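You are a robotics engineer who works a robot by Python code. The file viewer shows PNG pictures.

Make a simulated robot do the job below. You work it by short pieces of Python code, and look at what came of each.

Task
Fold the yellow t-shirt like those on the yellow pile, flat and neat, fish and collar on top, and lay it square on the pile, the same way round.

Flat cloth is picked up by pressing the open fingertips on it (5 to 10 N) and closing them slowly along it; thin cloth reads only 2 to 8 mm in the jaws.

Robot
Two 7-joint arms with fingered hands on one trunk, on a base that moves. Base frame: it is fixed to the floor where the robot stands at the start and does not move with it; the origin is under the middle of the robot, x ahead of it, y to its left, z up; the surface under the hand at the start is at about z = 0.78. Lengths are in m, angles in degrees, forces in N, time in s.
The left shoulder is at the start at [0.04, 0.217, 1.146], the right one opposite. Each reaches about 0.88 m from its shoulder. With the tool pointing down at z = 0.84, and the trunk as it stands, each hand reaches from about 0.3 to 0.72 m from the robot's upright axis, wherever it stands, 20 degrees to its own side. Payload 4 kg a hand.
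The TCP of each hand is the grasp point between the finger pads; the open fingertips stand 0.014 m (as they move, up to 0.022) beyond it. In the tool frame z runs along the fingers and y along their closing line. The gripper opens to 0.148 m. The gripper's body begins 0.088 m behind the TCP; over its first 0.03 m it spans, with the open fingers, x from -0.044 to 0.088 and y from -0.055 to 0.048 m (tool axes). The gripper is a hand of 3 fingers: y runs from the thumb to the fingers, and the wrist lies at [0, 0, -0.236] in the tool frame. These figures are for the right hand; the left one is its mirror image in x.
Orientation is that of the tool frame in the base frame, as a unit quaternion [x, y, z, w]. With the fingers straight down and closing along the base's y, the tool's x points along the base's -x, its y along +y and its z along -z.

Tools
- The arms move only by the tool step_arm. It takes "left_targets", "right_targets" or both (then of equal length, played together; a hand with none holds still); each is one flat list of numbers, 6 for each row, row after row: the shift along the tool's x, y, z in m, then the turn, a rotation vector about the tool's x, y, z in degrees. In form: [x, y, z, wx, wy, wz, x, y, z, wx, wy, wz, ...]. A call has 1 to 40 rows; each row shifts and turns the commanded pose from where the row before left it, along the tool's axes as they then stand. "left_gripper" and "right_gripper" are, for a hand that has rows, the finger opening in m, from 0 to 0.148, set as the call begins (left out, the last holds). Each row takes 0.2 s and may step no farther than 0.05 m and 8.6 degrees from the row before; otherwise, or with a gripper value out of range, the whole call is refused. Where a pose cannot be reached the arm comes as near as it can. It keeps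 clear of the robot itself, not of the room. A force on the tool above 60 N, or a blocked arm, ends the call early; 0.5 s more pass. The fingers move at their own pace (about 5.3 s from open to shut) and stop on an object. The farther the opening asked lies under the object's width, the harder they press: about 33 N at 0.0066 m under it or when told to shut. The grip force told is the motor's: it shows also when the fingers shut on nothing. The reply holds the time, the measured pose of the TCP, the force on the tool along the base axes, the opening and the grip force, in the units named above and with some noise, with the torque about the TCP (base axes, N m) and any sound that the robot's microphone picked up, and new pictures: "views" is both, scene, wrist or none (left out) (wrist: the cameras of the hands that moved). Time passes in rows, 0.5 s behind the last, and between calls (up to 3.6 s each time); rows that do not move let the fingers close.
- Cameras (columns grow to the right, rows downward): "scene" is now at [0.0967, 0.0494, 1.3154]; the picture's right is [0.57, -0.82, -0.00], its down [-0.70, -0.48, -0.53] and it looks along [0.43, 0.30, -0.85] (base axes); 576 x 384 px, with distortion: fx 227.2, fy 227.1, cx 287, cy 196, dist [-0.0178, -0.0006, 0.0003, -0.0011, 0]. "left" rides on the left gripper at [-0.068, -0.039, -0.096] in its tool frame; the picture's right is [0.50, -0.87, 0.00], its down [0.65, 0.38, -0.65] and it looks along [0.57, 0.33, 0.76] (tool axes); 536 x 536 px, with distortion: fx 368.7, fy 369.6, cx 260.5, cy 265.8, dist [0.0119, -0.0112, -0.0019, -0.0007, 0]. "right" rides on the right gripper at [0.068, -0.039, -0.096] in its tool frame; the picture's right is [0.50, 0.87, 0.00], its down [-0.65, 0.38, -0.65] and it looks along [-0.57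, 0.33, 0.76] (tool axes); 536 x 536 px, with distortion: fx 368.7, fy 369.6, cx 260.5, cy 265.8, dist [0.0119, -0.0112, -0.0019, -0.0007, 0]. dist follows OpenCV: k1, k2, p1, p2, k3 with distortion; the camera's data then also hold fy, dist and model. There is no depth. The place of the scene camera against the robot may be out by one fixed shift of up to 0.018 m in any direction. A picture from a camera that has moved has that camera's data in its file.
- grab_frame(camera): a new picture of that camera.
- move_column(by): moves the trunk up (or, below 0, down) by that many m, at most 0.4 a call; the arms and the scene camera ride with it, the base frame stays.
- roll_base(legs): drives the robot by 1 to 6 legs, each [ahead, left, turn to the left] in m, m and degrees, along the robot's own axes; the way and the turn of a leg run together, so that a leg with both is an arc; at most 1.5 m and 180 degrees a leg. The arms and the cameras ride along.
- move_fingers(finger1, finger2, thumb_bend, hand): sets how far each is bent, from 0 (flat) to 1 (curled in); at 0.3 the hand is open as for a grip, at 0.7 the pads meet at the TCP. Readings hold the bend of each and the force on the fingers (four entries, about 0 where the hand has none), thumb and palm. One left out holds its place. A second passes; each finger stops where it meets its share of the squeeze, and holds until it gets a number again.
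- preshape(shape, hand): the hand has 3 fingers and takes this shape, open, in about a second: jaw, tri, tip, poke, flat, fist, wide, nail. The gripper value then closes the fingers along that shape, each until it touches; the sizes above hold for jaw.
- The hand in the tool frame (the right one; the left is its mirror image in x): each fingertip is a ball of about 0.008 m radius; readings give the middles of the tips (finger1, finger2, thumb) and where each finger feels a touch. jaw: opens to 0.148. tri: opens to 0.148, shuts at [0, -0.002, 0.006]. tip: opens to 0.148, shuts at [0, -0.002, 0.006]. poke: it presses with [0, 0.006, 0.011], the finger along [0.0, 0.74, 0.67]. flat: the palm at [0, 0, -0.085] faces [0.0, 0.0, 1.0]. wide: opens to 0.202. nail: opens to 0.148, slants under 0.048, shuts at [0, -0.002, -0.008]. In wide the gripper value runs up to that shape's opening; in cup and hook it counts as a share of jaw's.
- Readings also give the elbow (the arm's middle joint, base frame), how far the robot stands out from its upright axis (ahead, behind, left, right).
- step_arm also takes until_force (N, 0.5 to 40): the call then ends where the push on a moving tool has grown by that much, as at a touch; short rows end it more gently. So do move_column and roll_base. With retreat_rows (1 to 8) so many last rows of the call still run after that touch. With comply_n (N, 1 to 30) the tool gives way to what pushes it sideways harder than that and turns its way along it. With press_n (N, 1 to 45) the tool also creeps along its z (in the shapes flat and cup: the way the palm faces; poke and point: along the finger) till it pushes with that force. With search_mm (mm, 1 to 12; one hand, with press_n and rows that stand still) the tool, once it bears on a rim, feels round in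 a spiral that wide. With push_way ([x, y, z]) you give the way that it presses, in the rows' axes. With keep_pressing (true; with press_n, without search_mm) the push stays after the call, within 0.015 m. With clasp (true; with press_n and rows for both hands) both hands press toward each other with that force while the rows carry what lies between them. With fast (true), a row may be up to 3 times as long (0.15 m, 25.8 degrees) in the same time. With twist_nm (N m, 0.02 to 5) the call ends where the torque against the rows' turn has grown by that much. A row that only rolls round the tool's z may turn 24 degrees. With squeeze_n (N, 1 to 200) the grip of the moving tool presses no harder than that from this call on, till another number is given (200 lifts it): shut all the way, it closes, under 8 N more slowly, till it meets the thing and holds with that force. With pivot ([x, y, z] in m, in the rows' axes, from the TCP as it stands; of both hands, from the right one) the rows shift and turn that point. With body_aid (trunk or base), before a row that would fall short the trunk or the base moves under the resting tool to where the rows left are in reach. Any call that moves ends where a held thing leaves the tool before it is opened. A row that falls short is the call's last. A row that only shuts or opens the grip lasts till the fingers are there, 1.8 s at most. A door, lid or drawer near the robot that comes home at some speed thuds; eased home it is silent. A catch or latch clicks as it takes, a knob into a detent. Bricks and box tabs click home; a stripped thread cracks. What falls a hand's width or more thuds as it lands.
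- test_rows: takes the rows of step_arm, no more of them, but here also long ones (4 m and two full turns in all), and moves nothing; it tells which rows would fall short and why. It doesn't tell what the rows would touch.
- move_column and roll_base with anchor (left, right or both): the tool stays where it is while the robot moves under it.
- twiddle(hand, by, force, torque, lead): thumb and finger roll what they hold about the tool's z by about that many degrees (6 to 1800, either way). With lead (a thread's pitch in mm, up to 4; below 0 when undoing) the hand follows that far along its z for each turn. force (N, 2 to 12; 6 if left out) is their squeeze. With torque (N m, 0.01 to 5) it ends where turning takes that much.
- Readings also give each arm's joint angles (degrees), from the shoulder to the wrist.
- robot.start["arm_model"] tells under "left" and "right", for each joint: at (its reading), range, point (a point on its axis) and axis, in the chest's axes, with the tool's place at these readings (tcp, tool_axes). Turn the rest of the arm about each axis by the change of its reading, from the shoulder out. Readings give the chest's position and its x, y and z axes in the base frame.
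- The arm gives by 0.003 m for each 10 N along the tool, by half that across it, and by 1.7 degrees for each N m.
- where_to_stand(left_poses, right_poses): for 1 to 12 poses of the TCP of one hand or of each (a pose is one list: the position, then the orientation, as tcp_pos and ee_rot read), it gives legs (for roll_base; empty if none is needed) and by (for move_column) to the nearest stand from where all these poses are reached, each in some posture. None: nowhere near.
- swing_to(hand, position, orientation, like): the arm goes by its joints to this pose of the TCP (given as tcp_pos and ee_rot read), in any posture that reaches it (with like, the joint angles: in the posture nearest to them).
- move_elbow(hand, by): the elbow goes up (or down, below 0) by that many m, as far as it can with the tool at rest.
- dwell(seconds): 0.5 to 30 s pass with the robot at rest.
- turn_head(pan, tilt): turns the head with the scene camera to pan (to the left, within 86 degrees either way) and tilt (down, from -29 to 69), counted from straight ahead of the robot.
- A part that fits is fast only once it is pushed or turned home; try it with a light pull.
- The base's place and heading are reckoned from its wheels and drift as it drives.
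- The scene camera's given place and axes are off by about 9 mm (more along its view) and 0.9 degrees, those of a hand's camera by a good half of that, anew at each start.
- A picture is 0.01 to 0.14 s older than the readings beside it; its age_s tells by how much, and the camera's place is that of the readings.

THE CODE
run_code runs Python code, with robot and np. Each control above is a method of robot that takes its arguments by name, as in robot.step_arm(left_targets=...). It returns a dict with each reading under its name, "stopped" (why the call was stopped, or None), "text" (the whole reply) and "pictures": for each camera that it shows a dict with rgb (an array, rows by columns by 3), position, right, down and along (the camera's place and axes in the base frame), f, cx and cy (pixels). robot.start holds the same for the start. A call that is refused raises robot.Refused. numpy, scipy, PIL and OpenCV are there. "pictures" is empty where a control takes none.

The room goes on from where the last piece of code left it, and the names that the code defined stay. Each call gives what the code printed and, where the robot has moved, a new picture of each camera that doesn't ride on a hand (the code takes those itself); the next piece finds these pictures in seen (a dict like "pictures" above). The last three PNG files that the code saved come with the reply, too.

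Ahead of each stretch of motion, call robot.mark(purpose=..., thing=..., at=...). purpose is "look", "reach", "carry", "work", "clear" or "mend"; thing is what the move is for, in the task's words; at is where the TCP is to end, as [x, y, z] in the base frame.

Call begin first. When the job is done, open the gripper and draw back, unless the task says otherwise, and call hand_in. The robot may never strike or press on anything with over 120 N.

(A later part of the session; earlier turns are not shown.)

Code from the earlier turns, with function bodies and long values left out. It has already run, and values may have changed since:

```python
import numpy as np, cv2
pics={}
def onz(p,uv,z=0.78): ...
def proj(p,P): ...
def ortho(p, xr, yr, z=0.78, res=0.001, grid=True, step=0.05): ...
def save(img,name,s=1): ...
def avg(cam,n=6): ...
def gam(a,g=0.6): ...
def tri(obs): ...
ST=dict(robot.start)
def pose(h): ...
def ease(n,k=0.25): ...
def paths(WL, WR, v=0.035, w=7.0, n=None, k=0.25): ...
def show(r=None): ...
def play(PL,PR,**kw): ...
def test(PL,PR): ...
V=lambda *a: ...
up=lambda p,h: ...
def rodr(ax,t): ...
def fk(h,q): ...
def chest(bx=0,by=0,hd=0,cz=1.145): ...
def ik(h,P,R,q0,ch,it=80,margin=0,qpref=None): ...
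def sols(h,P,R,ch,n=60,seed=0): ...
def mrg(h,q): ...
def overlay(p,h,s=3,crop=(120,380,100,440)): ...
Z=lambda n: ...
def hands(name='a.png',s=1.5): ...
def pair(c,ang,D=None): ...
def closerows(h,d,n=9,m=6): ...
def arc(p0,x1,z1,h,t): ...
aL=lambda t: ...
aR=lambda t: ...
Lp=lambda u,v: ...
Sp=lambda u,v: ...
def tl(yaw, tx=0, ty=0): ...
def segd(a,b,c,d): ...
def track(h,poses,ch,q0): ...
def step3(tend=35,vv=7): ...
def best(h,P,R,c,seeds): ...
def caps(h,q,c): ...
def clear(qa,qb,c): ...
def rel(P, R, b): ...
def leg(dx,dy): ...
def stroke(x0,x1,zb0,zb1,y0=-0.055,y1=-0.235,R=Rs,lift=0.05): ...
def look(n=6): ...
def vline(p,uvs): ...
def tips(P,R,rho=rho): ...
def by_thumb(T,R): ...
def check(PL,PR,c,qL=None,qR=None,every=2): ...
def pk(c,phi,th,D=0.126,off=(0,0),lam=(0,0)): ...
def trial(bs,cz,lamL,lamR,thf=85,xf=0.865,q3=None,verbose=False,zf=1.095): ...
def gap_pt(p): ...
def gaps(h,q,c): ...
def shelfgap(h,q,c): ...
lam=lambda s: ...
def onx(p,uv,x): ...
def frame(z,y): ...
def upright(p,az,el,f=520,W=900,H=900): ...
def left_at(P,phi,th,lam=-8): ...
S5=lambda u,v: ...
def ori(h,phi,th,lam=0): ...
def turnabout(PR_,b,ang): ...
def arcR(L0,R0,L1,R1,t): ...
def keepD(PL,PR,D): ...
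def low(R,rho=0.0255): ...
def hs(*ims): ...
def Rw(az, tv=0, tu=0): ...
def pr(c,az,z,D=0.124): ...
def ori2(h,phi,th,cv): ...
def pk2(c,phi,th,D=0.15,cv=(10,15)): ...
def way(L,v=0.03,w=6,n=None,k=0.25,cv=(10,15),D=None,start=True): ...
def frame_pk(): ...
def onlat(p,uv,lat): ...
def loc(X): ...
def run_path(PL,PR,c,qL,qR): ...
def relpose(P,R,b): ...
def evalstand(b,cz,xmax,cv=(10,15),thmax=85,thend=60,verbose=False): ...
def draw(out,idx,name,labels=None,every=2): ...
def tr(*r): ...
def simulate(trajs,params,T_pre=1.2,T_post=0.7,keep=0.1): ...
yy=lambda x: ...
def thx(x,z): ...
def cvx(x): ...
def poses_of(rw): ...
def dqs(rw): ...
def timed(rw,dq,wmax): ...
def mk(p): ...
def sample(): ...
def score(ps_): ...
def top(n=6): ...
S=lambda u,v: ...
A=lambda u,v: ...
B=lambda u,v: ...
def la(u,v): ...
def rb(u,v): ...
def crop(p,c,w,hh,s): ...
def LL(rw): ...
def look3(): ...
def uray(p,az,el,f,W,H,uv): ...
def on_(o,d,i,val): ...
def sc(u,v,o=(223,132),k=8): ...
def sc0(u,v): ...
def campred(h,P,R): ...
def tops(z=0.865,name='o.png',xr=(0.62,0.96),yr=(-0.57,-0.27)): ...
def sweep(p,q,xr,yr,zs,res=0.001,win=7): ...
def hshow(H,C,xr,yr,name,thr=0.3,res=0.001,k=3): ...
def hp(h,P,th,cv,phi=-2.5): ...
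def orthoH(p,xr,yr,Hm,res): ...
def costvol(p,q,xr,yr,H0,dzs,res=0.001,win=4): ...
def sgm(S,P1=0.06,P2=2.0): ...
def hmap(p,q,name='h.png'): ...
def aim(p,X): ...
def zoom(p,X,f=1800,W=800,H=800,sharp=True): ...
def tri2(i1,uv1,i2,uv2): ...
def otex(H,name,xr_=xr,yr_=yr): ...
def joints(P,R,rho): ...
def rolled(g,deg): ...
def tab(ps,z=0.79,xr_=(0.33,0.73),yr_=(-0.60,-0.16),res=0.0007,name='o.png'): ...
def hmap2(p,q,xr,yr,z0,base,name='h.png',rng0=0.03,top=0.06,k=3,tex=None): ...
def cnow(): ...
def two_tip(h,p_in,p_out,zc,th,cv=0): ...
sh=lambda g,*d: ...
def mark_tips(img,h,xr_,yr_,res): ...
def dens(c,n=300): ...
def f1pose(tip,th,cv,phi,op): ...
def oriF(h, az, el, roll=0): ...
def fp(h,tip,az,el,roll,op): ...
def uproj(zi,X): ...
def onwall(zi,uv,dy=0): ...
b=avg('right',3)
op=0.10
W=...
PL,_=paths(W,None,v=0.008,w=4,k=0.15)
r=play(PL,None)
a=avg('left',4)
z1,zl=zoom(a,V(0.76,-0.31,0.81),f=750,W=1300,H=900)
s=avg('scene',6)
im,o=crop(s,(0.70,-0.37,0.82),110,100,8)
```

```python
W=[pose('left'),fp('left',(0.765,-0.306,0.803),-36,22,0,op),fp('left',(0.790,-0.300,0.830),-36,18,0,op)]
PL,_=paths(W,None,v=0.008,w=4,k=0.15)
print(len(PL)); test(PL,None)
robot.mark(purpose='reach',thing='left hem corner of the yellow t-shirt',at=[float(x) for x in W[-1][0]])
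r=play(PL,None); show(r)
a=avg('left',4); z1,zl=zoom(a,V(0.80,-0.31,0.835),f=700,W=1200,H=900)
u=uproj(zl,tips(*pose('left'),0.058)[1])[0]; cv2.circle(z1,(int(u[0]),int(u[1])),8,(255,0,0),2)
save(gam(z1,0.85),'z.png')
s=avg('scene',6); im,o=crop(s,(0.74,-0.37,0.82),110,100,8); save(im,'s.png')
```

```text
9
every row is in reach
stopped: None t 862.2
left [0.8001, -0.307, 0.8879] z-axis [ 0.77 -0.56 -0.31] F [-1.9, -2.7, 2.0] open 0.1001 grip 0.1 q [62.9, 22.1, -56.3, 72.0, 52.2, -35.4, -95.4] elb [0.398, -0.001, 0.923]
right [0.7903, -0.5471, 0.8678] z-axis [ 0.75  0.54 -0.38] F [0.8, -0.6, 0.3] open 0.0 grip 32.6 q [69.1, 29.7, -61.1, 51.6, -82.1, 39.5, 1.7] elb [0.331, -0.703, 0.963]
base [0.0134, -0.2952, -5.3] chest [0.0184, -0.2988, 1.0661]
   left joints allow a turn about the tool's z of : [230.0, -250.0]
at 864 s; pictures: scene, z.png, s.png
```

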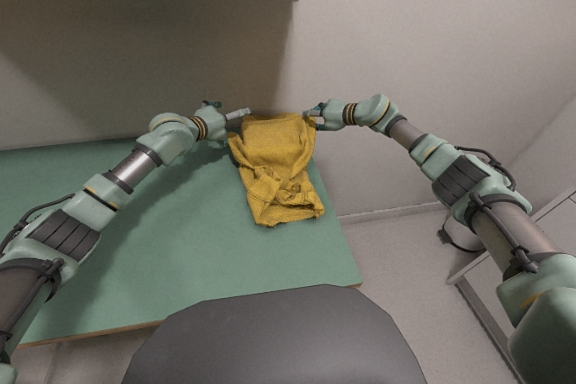

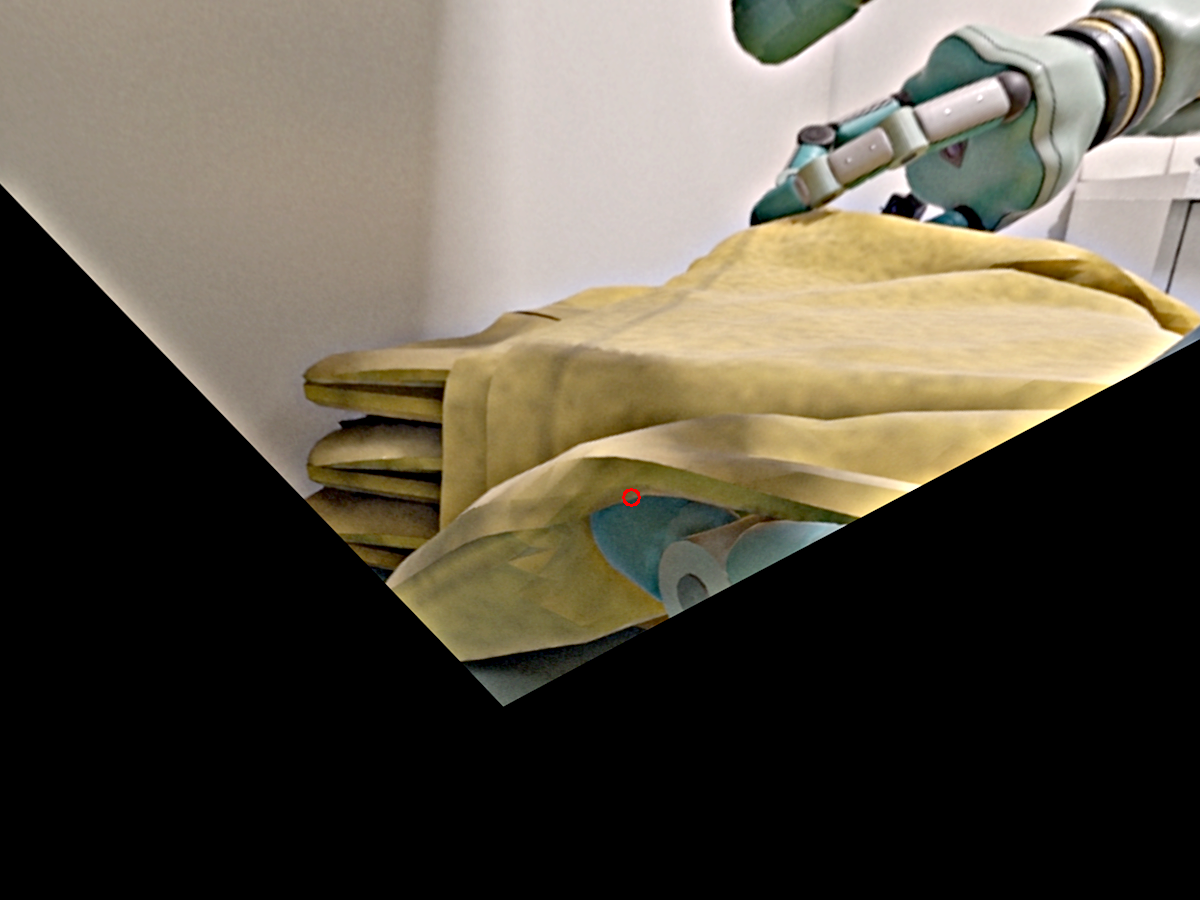

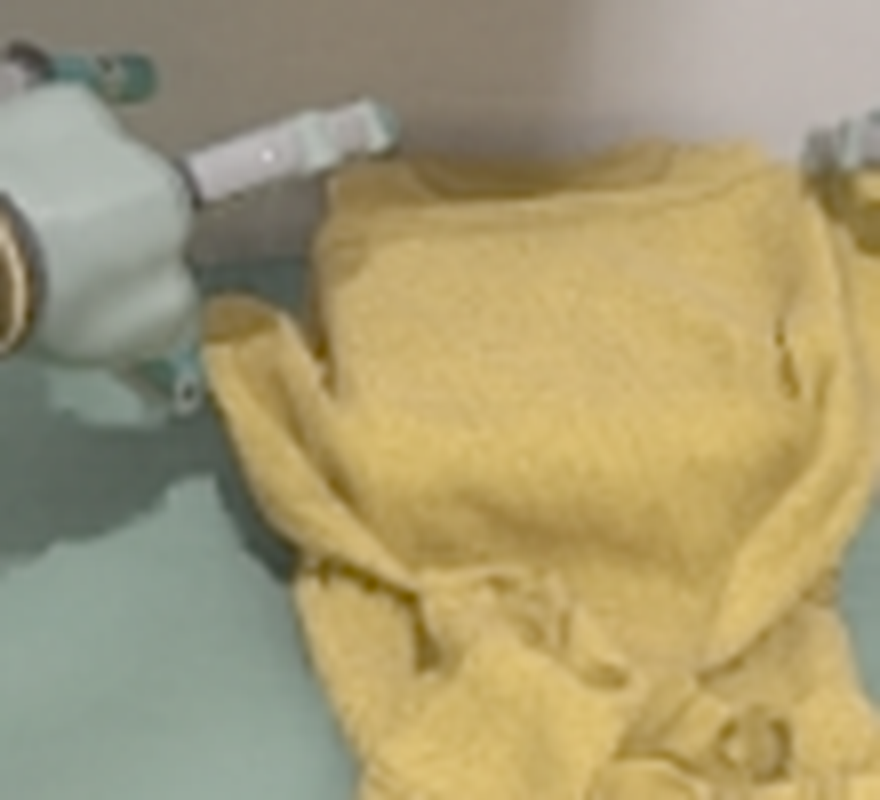

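```python
PL=[]; n=18
for i in range(1,n+1):
    f=i/n
    PL.append(fp('left',V(0.790+0.008*f,-0.300-0.006*f,0.830+0.019*f**1.5),-36,18+4*f,0,0.10*(1-f)))
print([tips(*p,0.008+0.05*(1-(i+1)/n)).round(3).tolist() for i,p in enumerate(PL)][9::3])
PL+=[PL[-1]]*4
robot.mark(purpose='reach',thing='left hem corner of the yellow t-shirt',at=[float(x) for x in PL[-1][0]])
r=play(PL,None,left_gripper=0.0); show(r)
a=avg('left',1); z1,zl=zoom(a,V(0.80,-0.31,0.85),f=700,W=1200,H=900); save(gam(z1,0.85),'z.png')
s=avg('scene',6); im,o=crop(s,(0.72,-0.42,0.82),140,120,7); save(im,'s.png')
print(ST['left_fingertips'],ST['right_fingertips'])
```

```text
[[[0.792, -0.334, 0.88], [0.794, -0.303, 0.838], [0.823, -0.291, 0.88]], [[0.794, -0.327, 0.872], [0.796, -0.304, 0.842], [0.816, -0.296, 0.872]], [[0.796, -0.319, 0.865], [0.797, -0.305, 0.846], [0.81, -0.3, 0.865]]]
stopped: None t 868.6
left [0.7956, -0.3051, 0.8583] z-axis [ 0.75 -0.55 -0.37] F [-1.0, -2.1, 2.2] open 0.0 grip 33.2 q [62.6, 22.2, -58.3, 70.8, 54.0, -36.9, -95.4] elb [0.397, -0.001, 0.921]
right [0.7903, -0.547, 0.8678] z-axis [ 0.75  0.54 -0.38] F [0.6, -0.4, 0.4] open 0.0 grip 33.1 q [69.1, 29.7, -61.1, 51.6, -82.1, 39.5, 1.7] elb [0.331, -0.703, 0.963]
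base [0.0134, -0.2952, -5.3] chest [0.0184, -0.2988, 1.0661]
   left_mean force : [-1.37, -2.44, 2.18]
   right_mean force : [0.59, -0.4, 0.48]
   left joints allow a turn about the tool's z of : [230.0, -260.0]
[[-0.01, 0.0069, 0.0081], [0.0043, 0.0037, 0.0082], [0.0, -0.0055, 0.0066]] [[-0.0006, 0.0081, 0.0055], [-0.0066, -0.0031, 0.0056], [0.0007, -0.0075, 0.0075]]
at 869 s; pictures: scene, z.png, s.png
```

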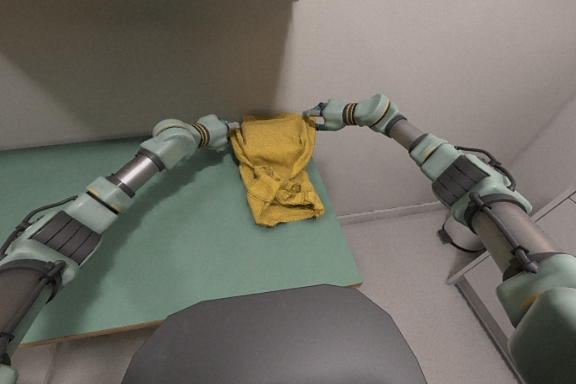

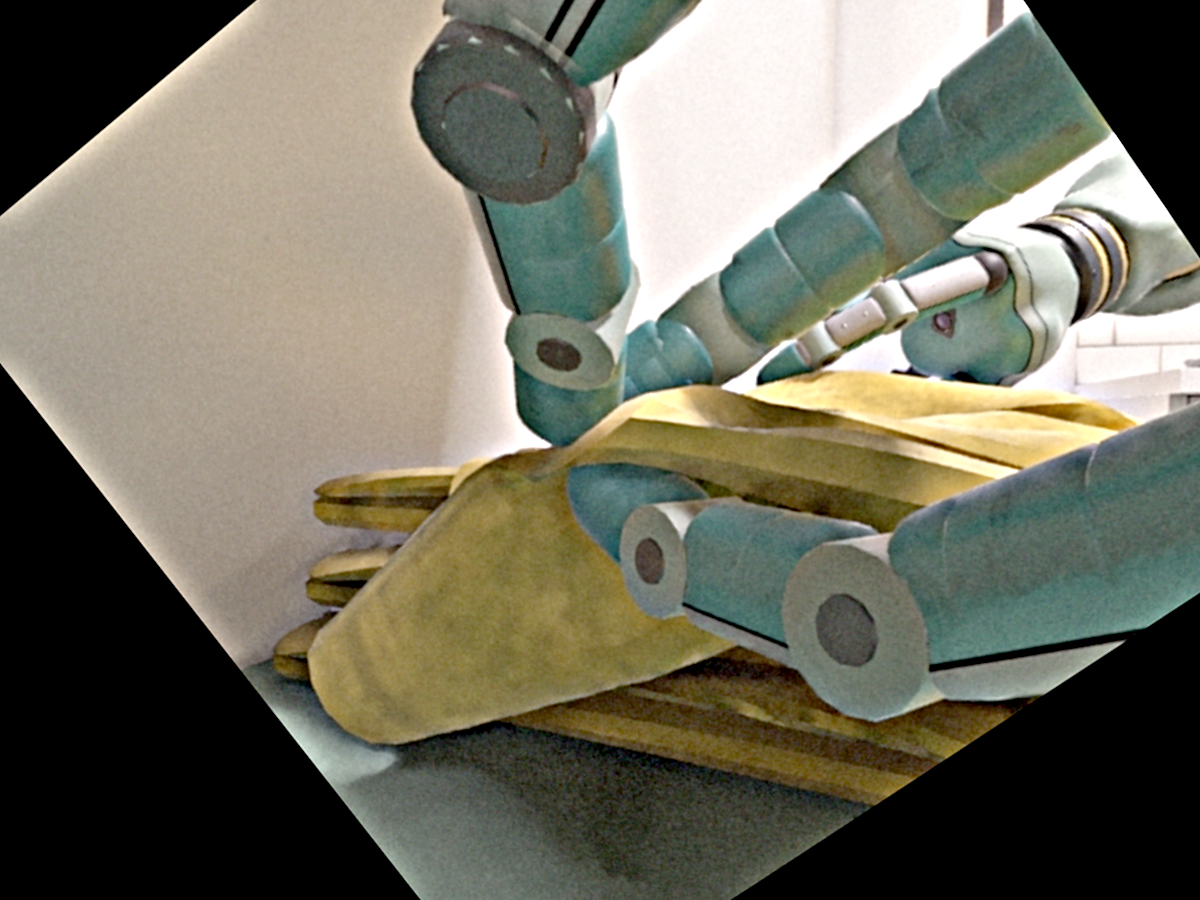

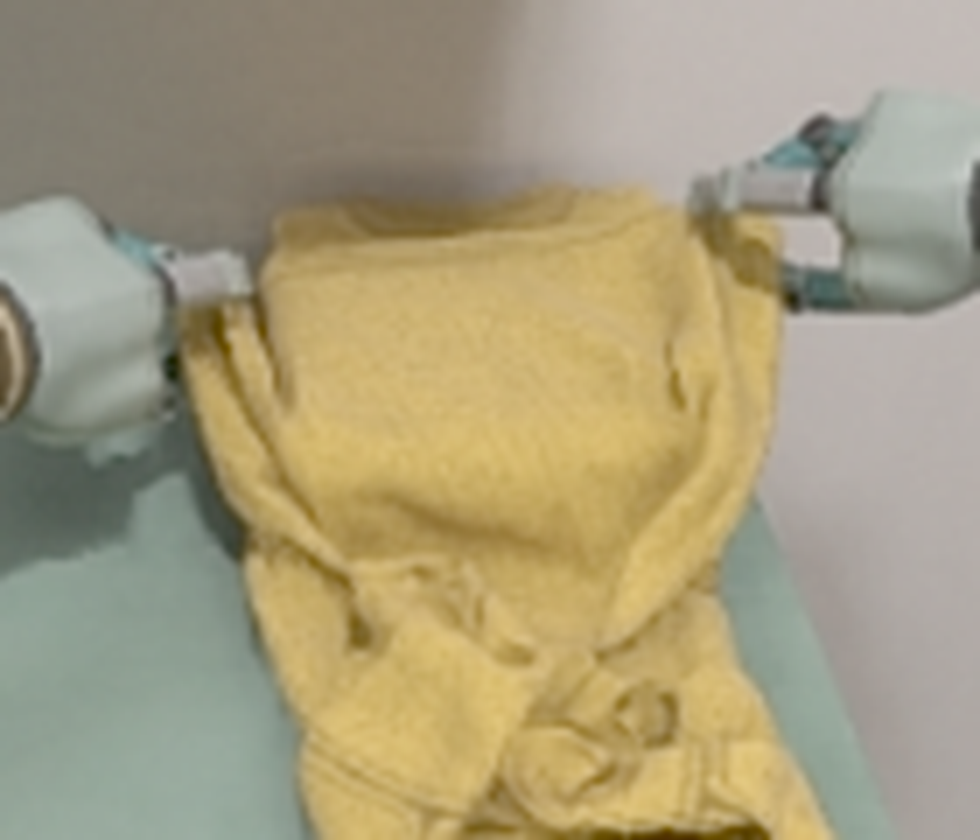

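```python
b=avg('right',3); z2,zr=zoom(b,V(0.83,-0.54,0.83),f=700,W=1200,H=900); save(gam(z2,0.85),'y.png')
s=avg('scene',8); im,o=crop(s,(0.86,-0.43,0.835),80,40,14); save(im,'s.png'); print(o)
for uv in [(510,724),(690,765),(865,803),(285,675)]:
    o_,d=uray(*zl,uv); print('L foot',uv,(o_+d*(0.783-o_[2])/d[2]).round(3))
pics['k19']=(s,a,b)
```

```text
(229, 99)
L foot (510, 724) [ 0.832 -0.332  0.783]
L foot (690, 765) [ 0.787 -0.329  0.783]
L foot (865, 803) [ 0.753 -0.327  0.783]
L foot (285, 675) [ 0.905 -0.335  0.783]
at 869 s; pictures: y.png, s.png
```

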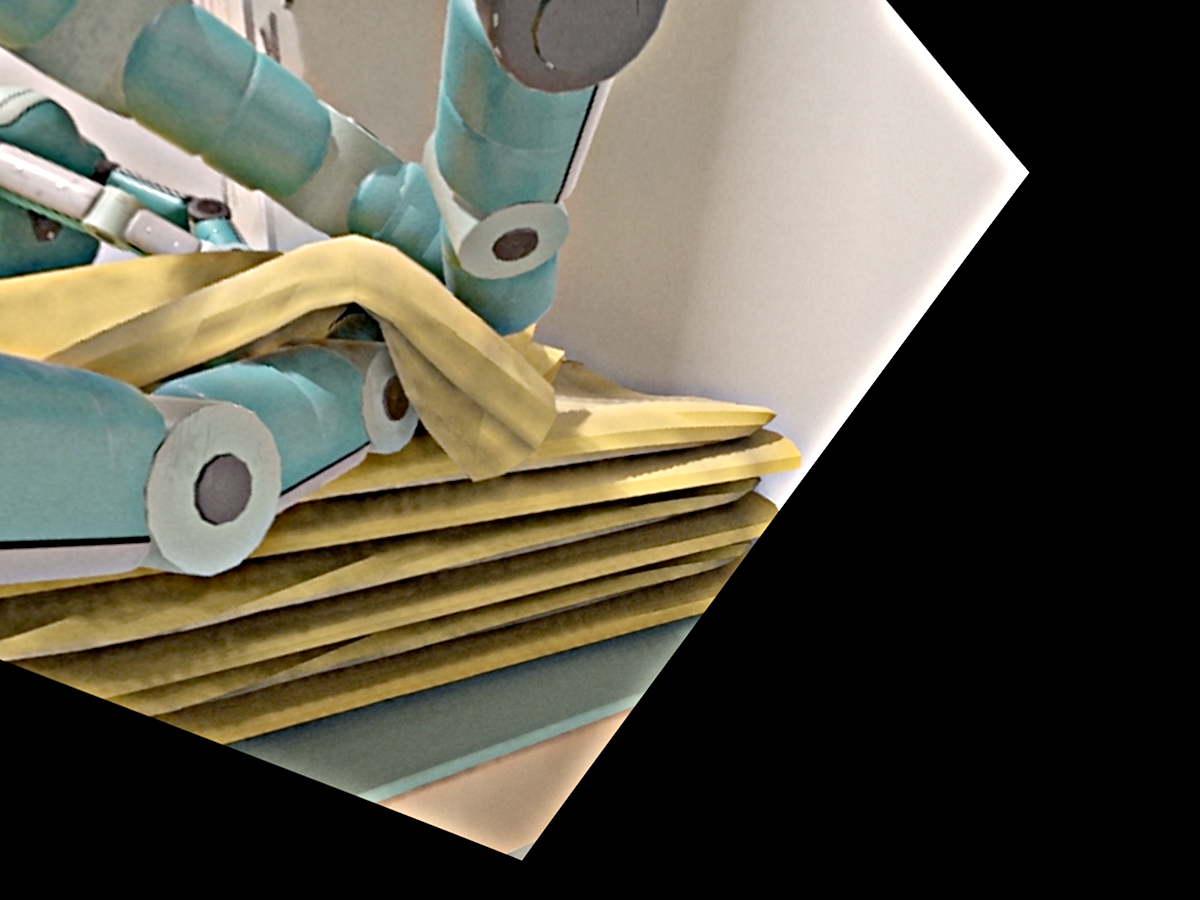

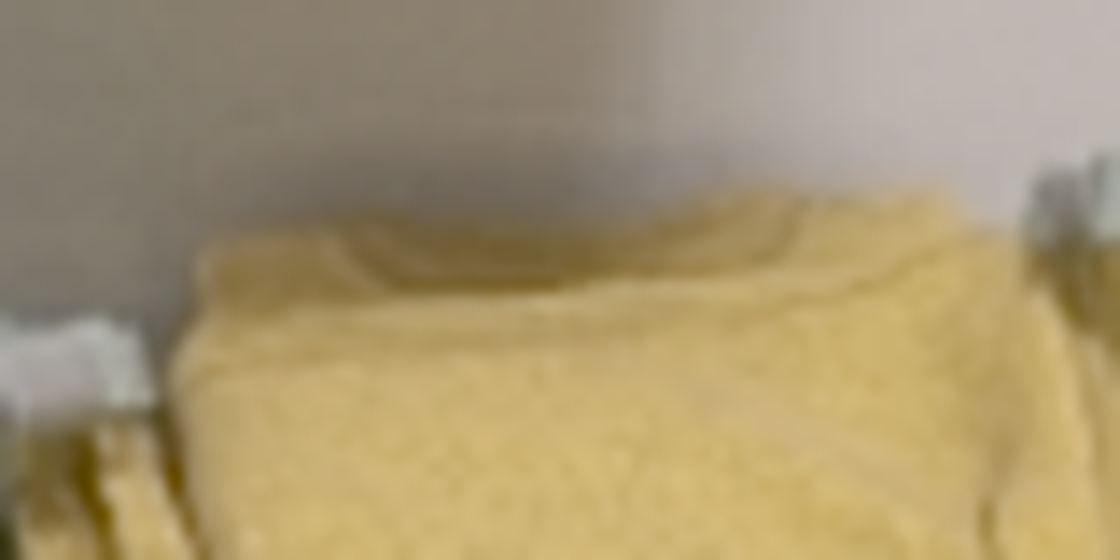

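```python
for uv in [(232,742),(460,678),(698,613)]:
    o_,d=uray(*zr,uv); print('R foot',uv,(o_+d*(0.783-o_[2])/d[2]).round(3))
for uv in [(378,803),(633,706)]:
    o_,d=uray(*zr,uv); print('table edge',uv,(o_+d*(0.7805-o_[2])/d[2]).round(3))
for nm,uv,z in [('shL',(205,248),0.835),('shR',(940,190),0.835),('neckL',(340,222),0.835),('neckR',(765,183),0.835),('hemL',(220,318),0.848),('hemM',(560,292),0.848),('hemR',(850,262),0.848)]:
    u=np.array(uv)/14+np.array(o)-0.465
    print(nm,onz(s,[u],z)[0].round(3))
# right far corner of the top shirt from the hand camera
o_,d=uray(*zr,(775,413)); print([(o_+d*(z-o_[2])/d[2]).round(3).tolist() for z in (0.828,0.832,0.835)])
o_,d=uray(*zl,(315,490)); print([(o_+d*(z-o_[2])/d[2]).round(3).tolist() for z in (0.828,0.832,0.835)])
print(tri([(s,np.array((940,190))/14+np.array(o)-0.465),(b,proj(b,uray(*zr,(775,413))[0]+0.15*uray(*zr,(775,413))[1])[0])]))
print(tri([(s,np.array((205,248))/14+np.array(o)-0.465),(a,proj(a,uray(*zl,(315,490))[0]+0.15*uray(*zl,(315,490))[1])[0])]))
```

```text
R foot (232, 742) [ 0.753 -0.531  0.783]
R foot (460, 678) [ 0.797 -0.535  0.783]
R foot (698, 613) [ 0.859 -0.542  0.783]
table edge (378, 803) [ 0.771 -0.558  0.78 ]
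table edge (633, 706) [ 0.824 -0.561  0.78 ]
shL [ 0.904 -0.342  0.835]
shR [ 0.89  -0.532  0.835]
neckL [ 0.909 -0.377  0.835]
neckR [ 0.904 -0.489  0.835]
hemL [ 0.846 -0.342  0.848]
hemM [ 0.839 -0.423  0.848]
hemR [ 0.837 -0.495  0.848]
[[0.901, -0.527, 0.828], [0.885, -0.54, 0.832], [0.874, -0.55, 0.835]]
[[0.941, -0.385, 0.828], [0.916, -0.359, 0.832], [0.897, -0.34, 0.835]]
(array([ 0.89399429, -0.53353645,  0.83107524]), [array([-0. ,  0.4]), array([-2.9,  0.3])])
(array([ 0.90022299, -0.34236936,  0.83553457]), [array([0.2, 0.3]), array([2.4, 0. ])])
at 869 s; pictures: none, as the robot has not moved
```

```python
gl=(V(0.812,-0.276,0.876),oriF('left',-30,22,0)); gr=(V(0.806,-0.580,0.876),oriF('right',24,22,0))
PL,PR=paths([pose('left'),gl],[pose('right'),gr],v=0.005,w=3,k=0.1)
print(len(PL)); test(PL,PR)
robot.mark(purpose='work',thing='hem of the yellow t-shirt',at=[0.809,-0.428,0.876])
r=play(PL,PR,until_force=3); show(r)
s=avg('scene',6); im,o=crop(s,(0.72,-0.42,0.82),150,130,6); save(im,'s.png')
a=avg('left',1); b=avg('right',1)
z1,zl=zoom(a,V(0.82,-0.33,0.86),f=500,W=900,H=700); z2,zr=zoom(b,V(0.82,-0.53,0.86),f=500,W=900,H=700); save(np.hstack([z1,z2]),'z.png')
```

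```text
9
every row is in reach
stopped: None t 871.4
left [0.8121, -0.2759, 0.8762] z-axis [ 0.8  -0.46 -0.38] F [-2.0, -2.8, 1.9] open 0.0 grip 33.5 q [63.1, 22.5, -55.2, 71.3, 48.7, -42.4, -87.5] elb [0.399, 0.002, 0.925]
right [0.8062, -0.58, 0.8757] z-axis [ 0.84  0.38 -0.38] F [0.0, 0.9, 1.1] open 0.0 grip 33.1 q [71.8, 32.3, -68.9, 56.1, -96.0, 27.6, 31.5] elb [0.327, -0.716, 0.976]
base [0.0134, -0.2952, -5.3] chest [0.0184, -0.2988, 1.0661]
   left joints allow a turn about the tool's z of : [220.0, -240.0]
   right joints allow a turn about the tool's z of : [140.0, -200.0]
at 872 s; pictures: scene, s.png, z.png
```

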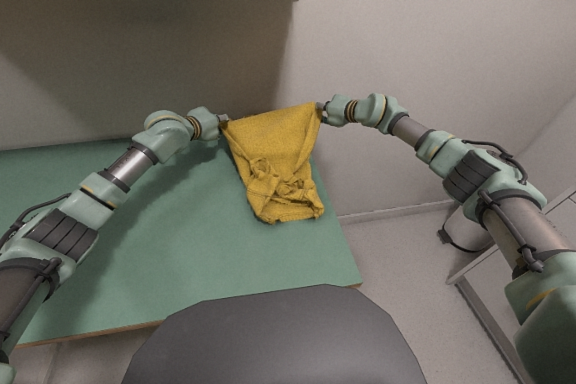

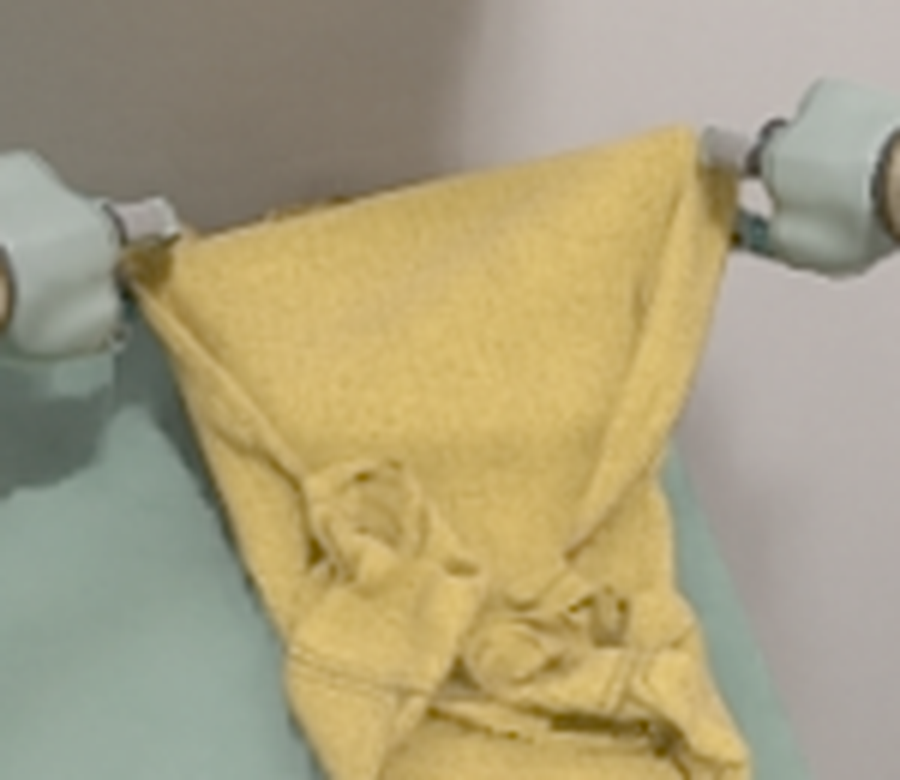

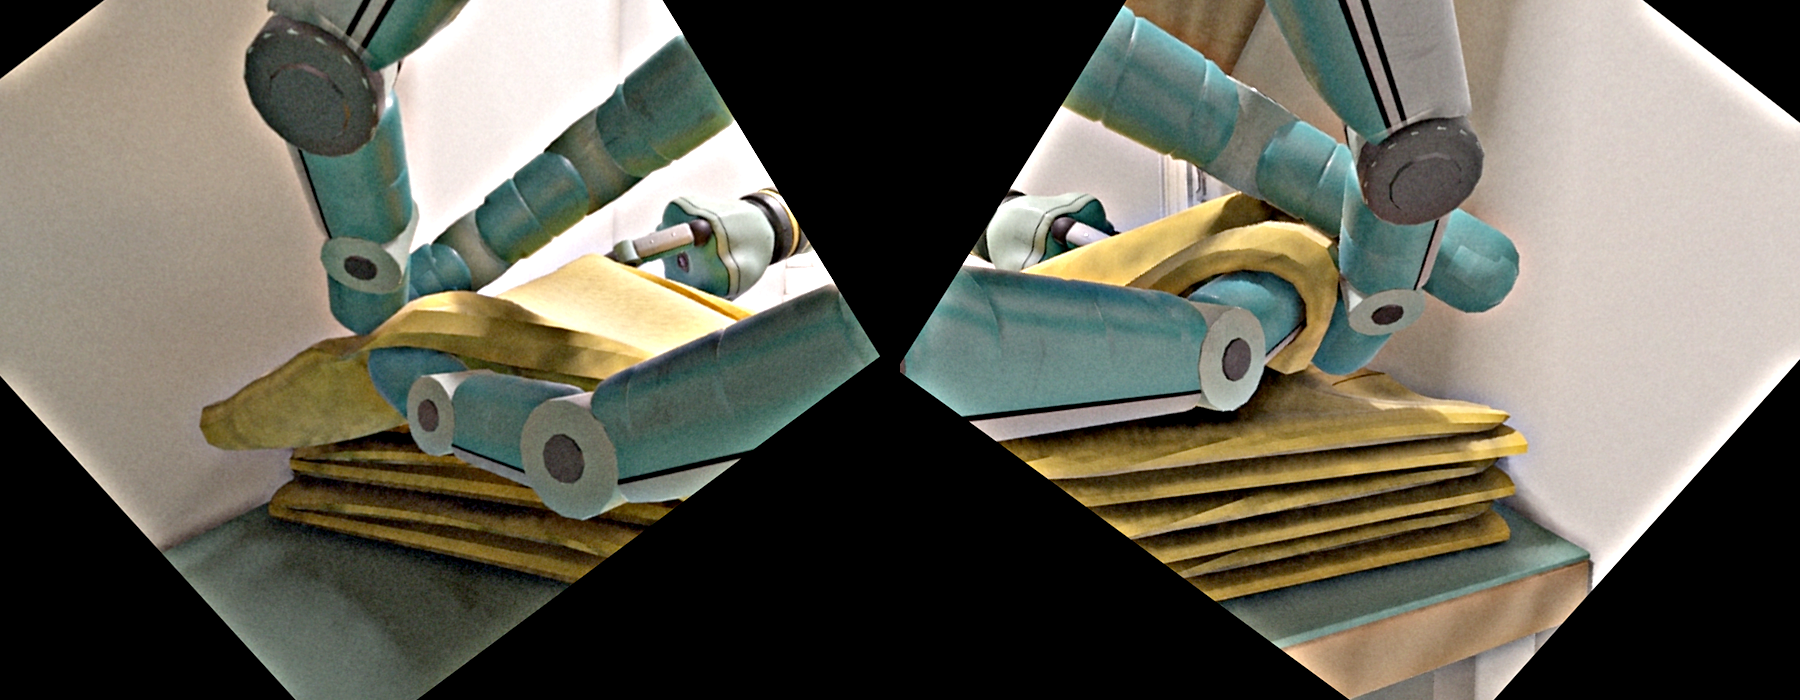

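```python
print(ST['right_fingertips'],ST['right_bend'],ST['right_finger forces'],ST.get('right_touch'))
print(ST['left_fingertips'],ST['left_bend'],ST['left_finger forces'])
save(np.hstack([gam(a['rgb']),gam(b['rgb'])]),'a.png',1.6)
P,R=pose('right'); print((R.apply(np.array(ST['right_fingertips']))+P).round(3))
pics['k20']=(s,a,b)
```

```text
[[-0.0275, 0.0059, -0.0111], [0.0005, -0.0198, -0.0035], [0.0003, 0.0149, -0.0037]] [0.83, 0.78, 0.98] [0.1, 0.1, 0.1, 0.0, 0.0, 0.1] [[0.008, 0.0011, 0.015], None, [-0.0012, -0.0066, 0.0149]]
[[-0.01, 0.0069, 0.0081], [0.0043, 0.0037, 0.0082], [0.0, -0.0055, 0.0066]] [0.67, 0.7, 0.7] [0.0, 0.0, 0.1, 0.0, 0.0, 0.1]
[[ 0.796 -0.564  0.899]
 [ 0.814 -0.596  0.886]
 [ 0.795 -0.571  0.87 ]]
at 872 s; pictures: a.png
```

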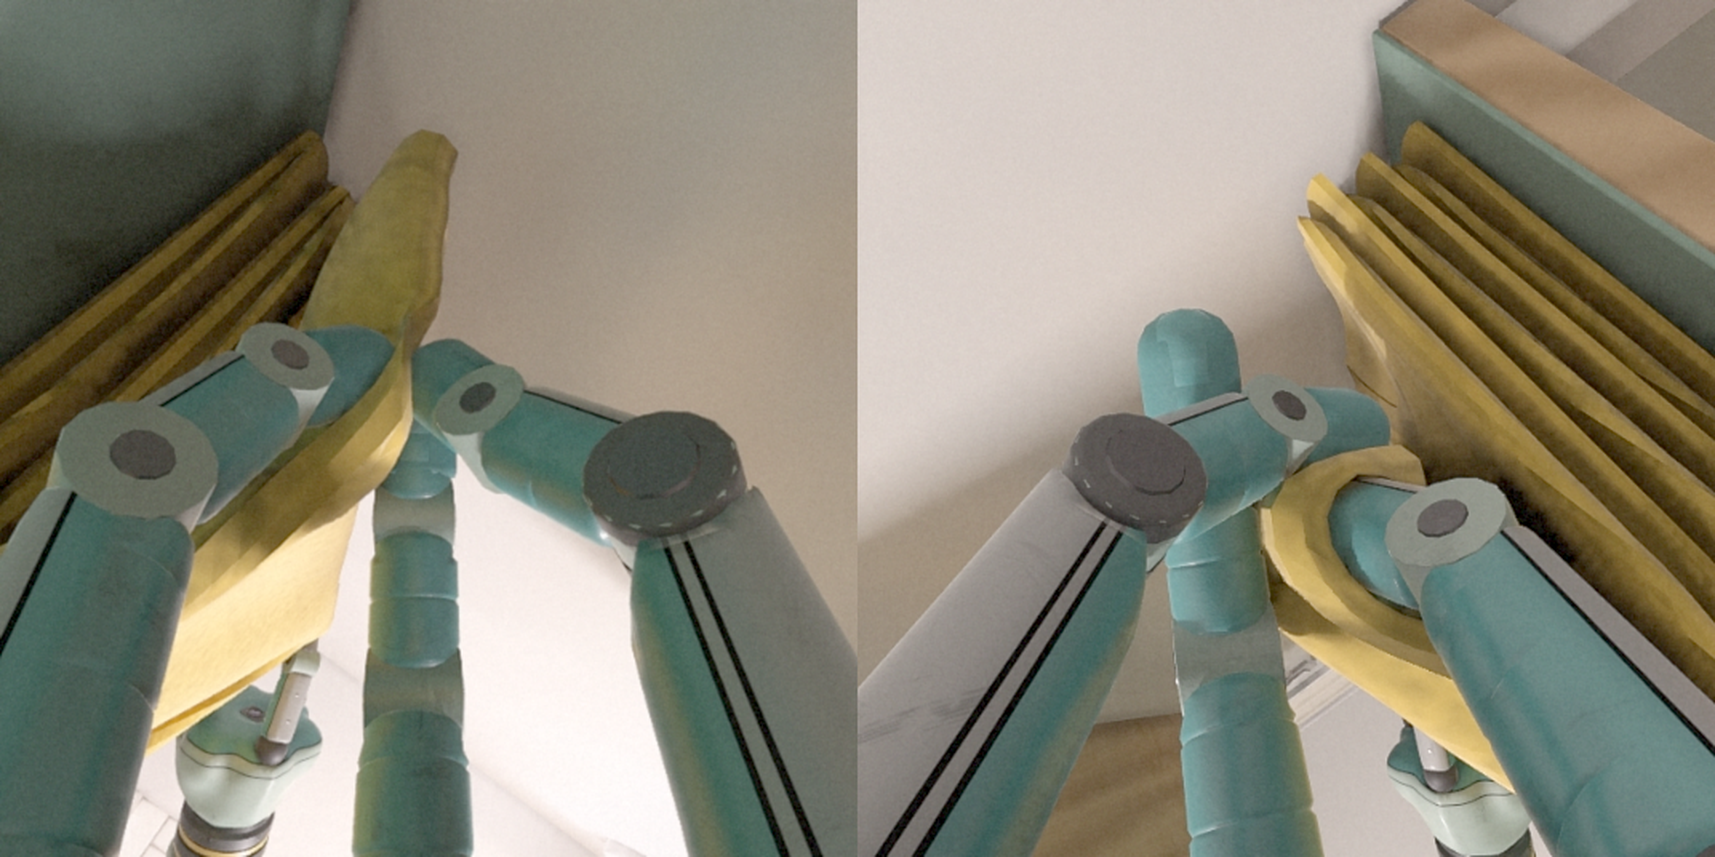

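```python
gl=(V(0.852,-0.284,0.874),oriF('left',-24,22,0)); gr=(V(0.858,-0.584,0.868),oriF('right',18,22,0))
PL,PR=paths([pose('left'),gl],[pose('right'),gr],v=0.007,w=3,k=0.25)
print(len(PL)); test(PL,PR)
robot.mark(purpose='work',thing='hem of the yellow t-shirt',at=[0.855,-0.434,0.871])
r=play(PL,PR); show(r)
s=avg('scene',6); im,o=crop(s,(0.70,-0.42,0.82),160,150,6); save(im,'s.png'); print(o)
a=avg('left',1); b=avg('right',1)
z1,zl=zoom(a,V(0.87,-0.35,0.85),f=500,W=900,H=700); z2,zr=zoom(b,V(0.87,-0.53,0.85),f=500,W=900,H=700); save(np.hstack([z1,z2]),'z.png')
pics['k21']=(s,a,b)
```

```text
10
every row is in reach
stopped: None t 874.5
left [0.8528, -0.2832, 0.8735] z-axis [ 0.85 -0.37 -0.38] F [-2.4, -2.1, 1.6] open 0.0 grip 33.2 q [66.0, 14.9, -54.2, 57.5, 42.0, -39.7, -85.8] elb [0.412, -0.046, 0.937]
right [0.86, -0.5843, 0.8671] z-axis [ 0.88  0.28 -0.37] F [-0.4, 0.7, 0.9] open 0.0 grip 32.6 q [74.3, 18.7, -63.0, 30.3, -88.4, 27.5, 15.0] elb [0.368, -0.64, 0.984]
base [0.0134, -0.2952, -5.3] chest [0.0187, -0.2987, 1.0661]
   left joints allow a turn about the tool's z of : [210.0, -230.0]
   right joints allow a turn about the tool's z of : [160.0, -180.0]
(195, 75)
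at 875 s; pictures: scene, s.png, z.png
```

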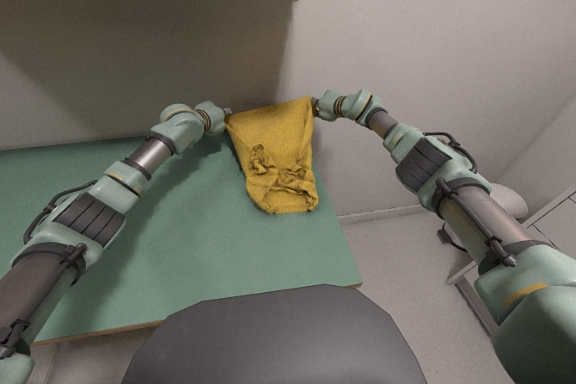

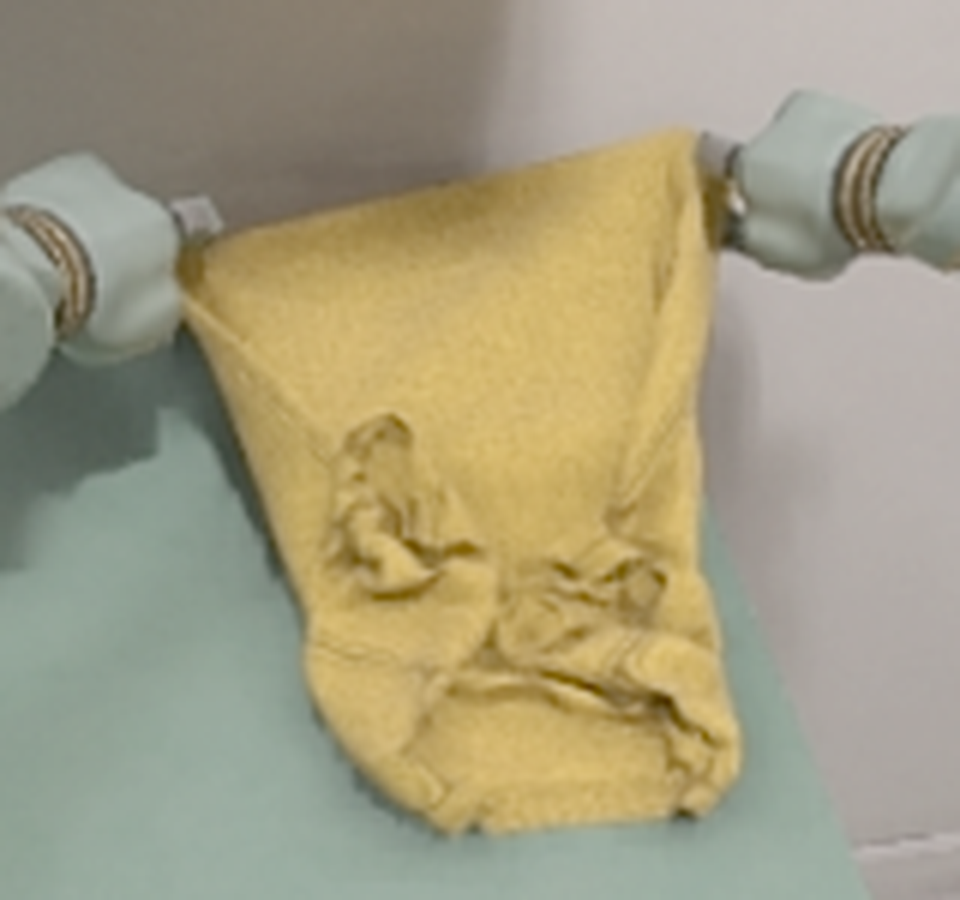

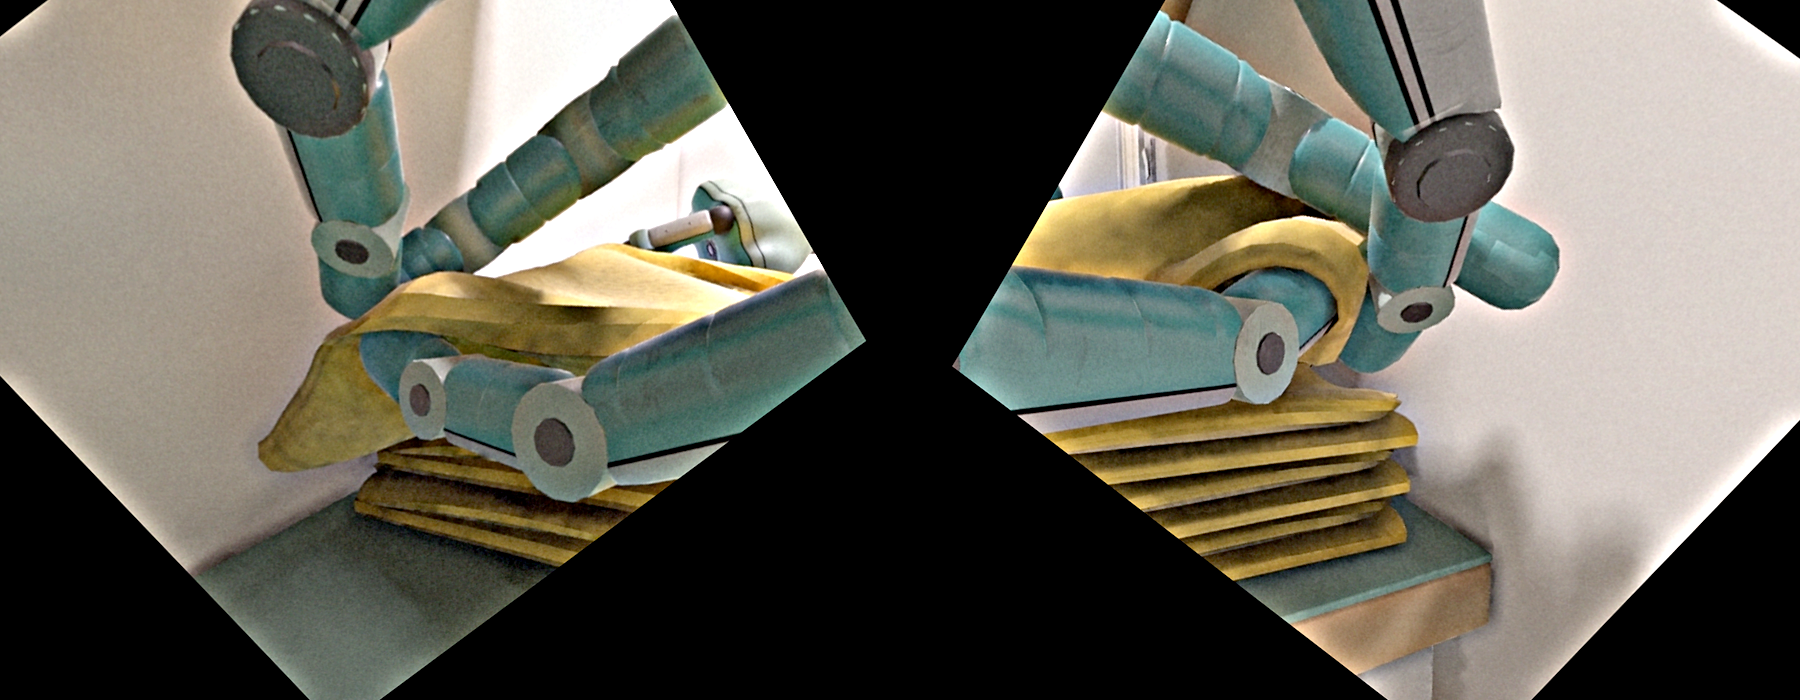

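```python
im=ortho(s,(0.44,0.74),(-0.58,-0.26),z=0.795,res=0.0004,step=0.02); save(gam(np.array(im)),'o.png')
for nm,uv in [('ridge L',(230,232)),('ridge M',(450,185)),('ridge R',(670,128))]:
    u=np.array(uv)/6+np.array(o)-0.42
    print(nm,[onz(s,[u],z)[0].round(3).tolist() for z in (0.85,0.87,0.89)])
for uv in [(258,445),(275,470),(320,350),(370,455)]:
    o_,d=uray(*zl,uv); print('L',uv,[(o_+d*t).round(3).tolist() for t in (0.13,0.15,0.17,0.2)])
# right camera: underside of the hem
z2,zr=zoom(b,V(0.88,-0.50,0.85),f=1100,W=1100,H=800); save(gam(z2,0.8),'y.png')
z1,zl=zoom(a,V(0.89,-0.33,0.85),f=1100,W=1100,H=800); save(gam(z1,0.8),'z.png')
```

```text
ridge L [[0.905, -0.308, 0.85], [0.867, -0.309, 0.87], [0.828, -0.31, 0.89]]
ridge M [[0.932, -0.444, 0.85], [0.892, -0.438, 0.87], [0.853, -0.432, 0.89]]
ridge R [[0.976, -0.597, 0.85], [0.934, -0.583, 0.87], [0.892, -0.57, 0.89]]
L (258, 445) [[0.878, -0.263, 0.836], [0.892, -0.276, 0.831], [0.907, -0.289, 0.825], [0.928, -0.308, 0.816]]
L (275, 470) [[0.874, -0.264, 0.83], [0.888, -0.277, 0.824], [0.902, -0.29, 0.817], [0.922, -0.31, 0.807]]
L (320, 350) [[0.87, -0.277, 0.858], [0.883, -0.292, 0.856], [0.897, -0.307, 0.853], [0.916, -0.33, 0.85]]
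L (370, 455) [[0.858, -0.28, 0.832], [0.869, -0.295, 0.826], [0.88, -0.31, 0.819], [0.896, -0.333, 0.809]]
at 875 s; pictures: o.png, y.png, z.png
```

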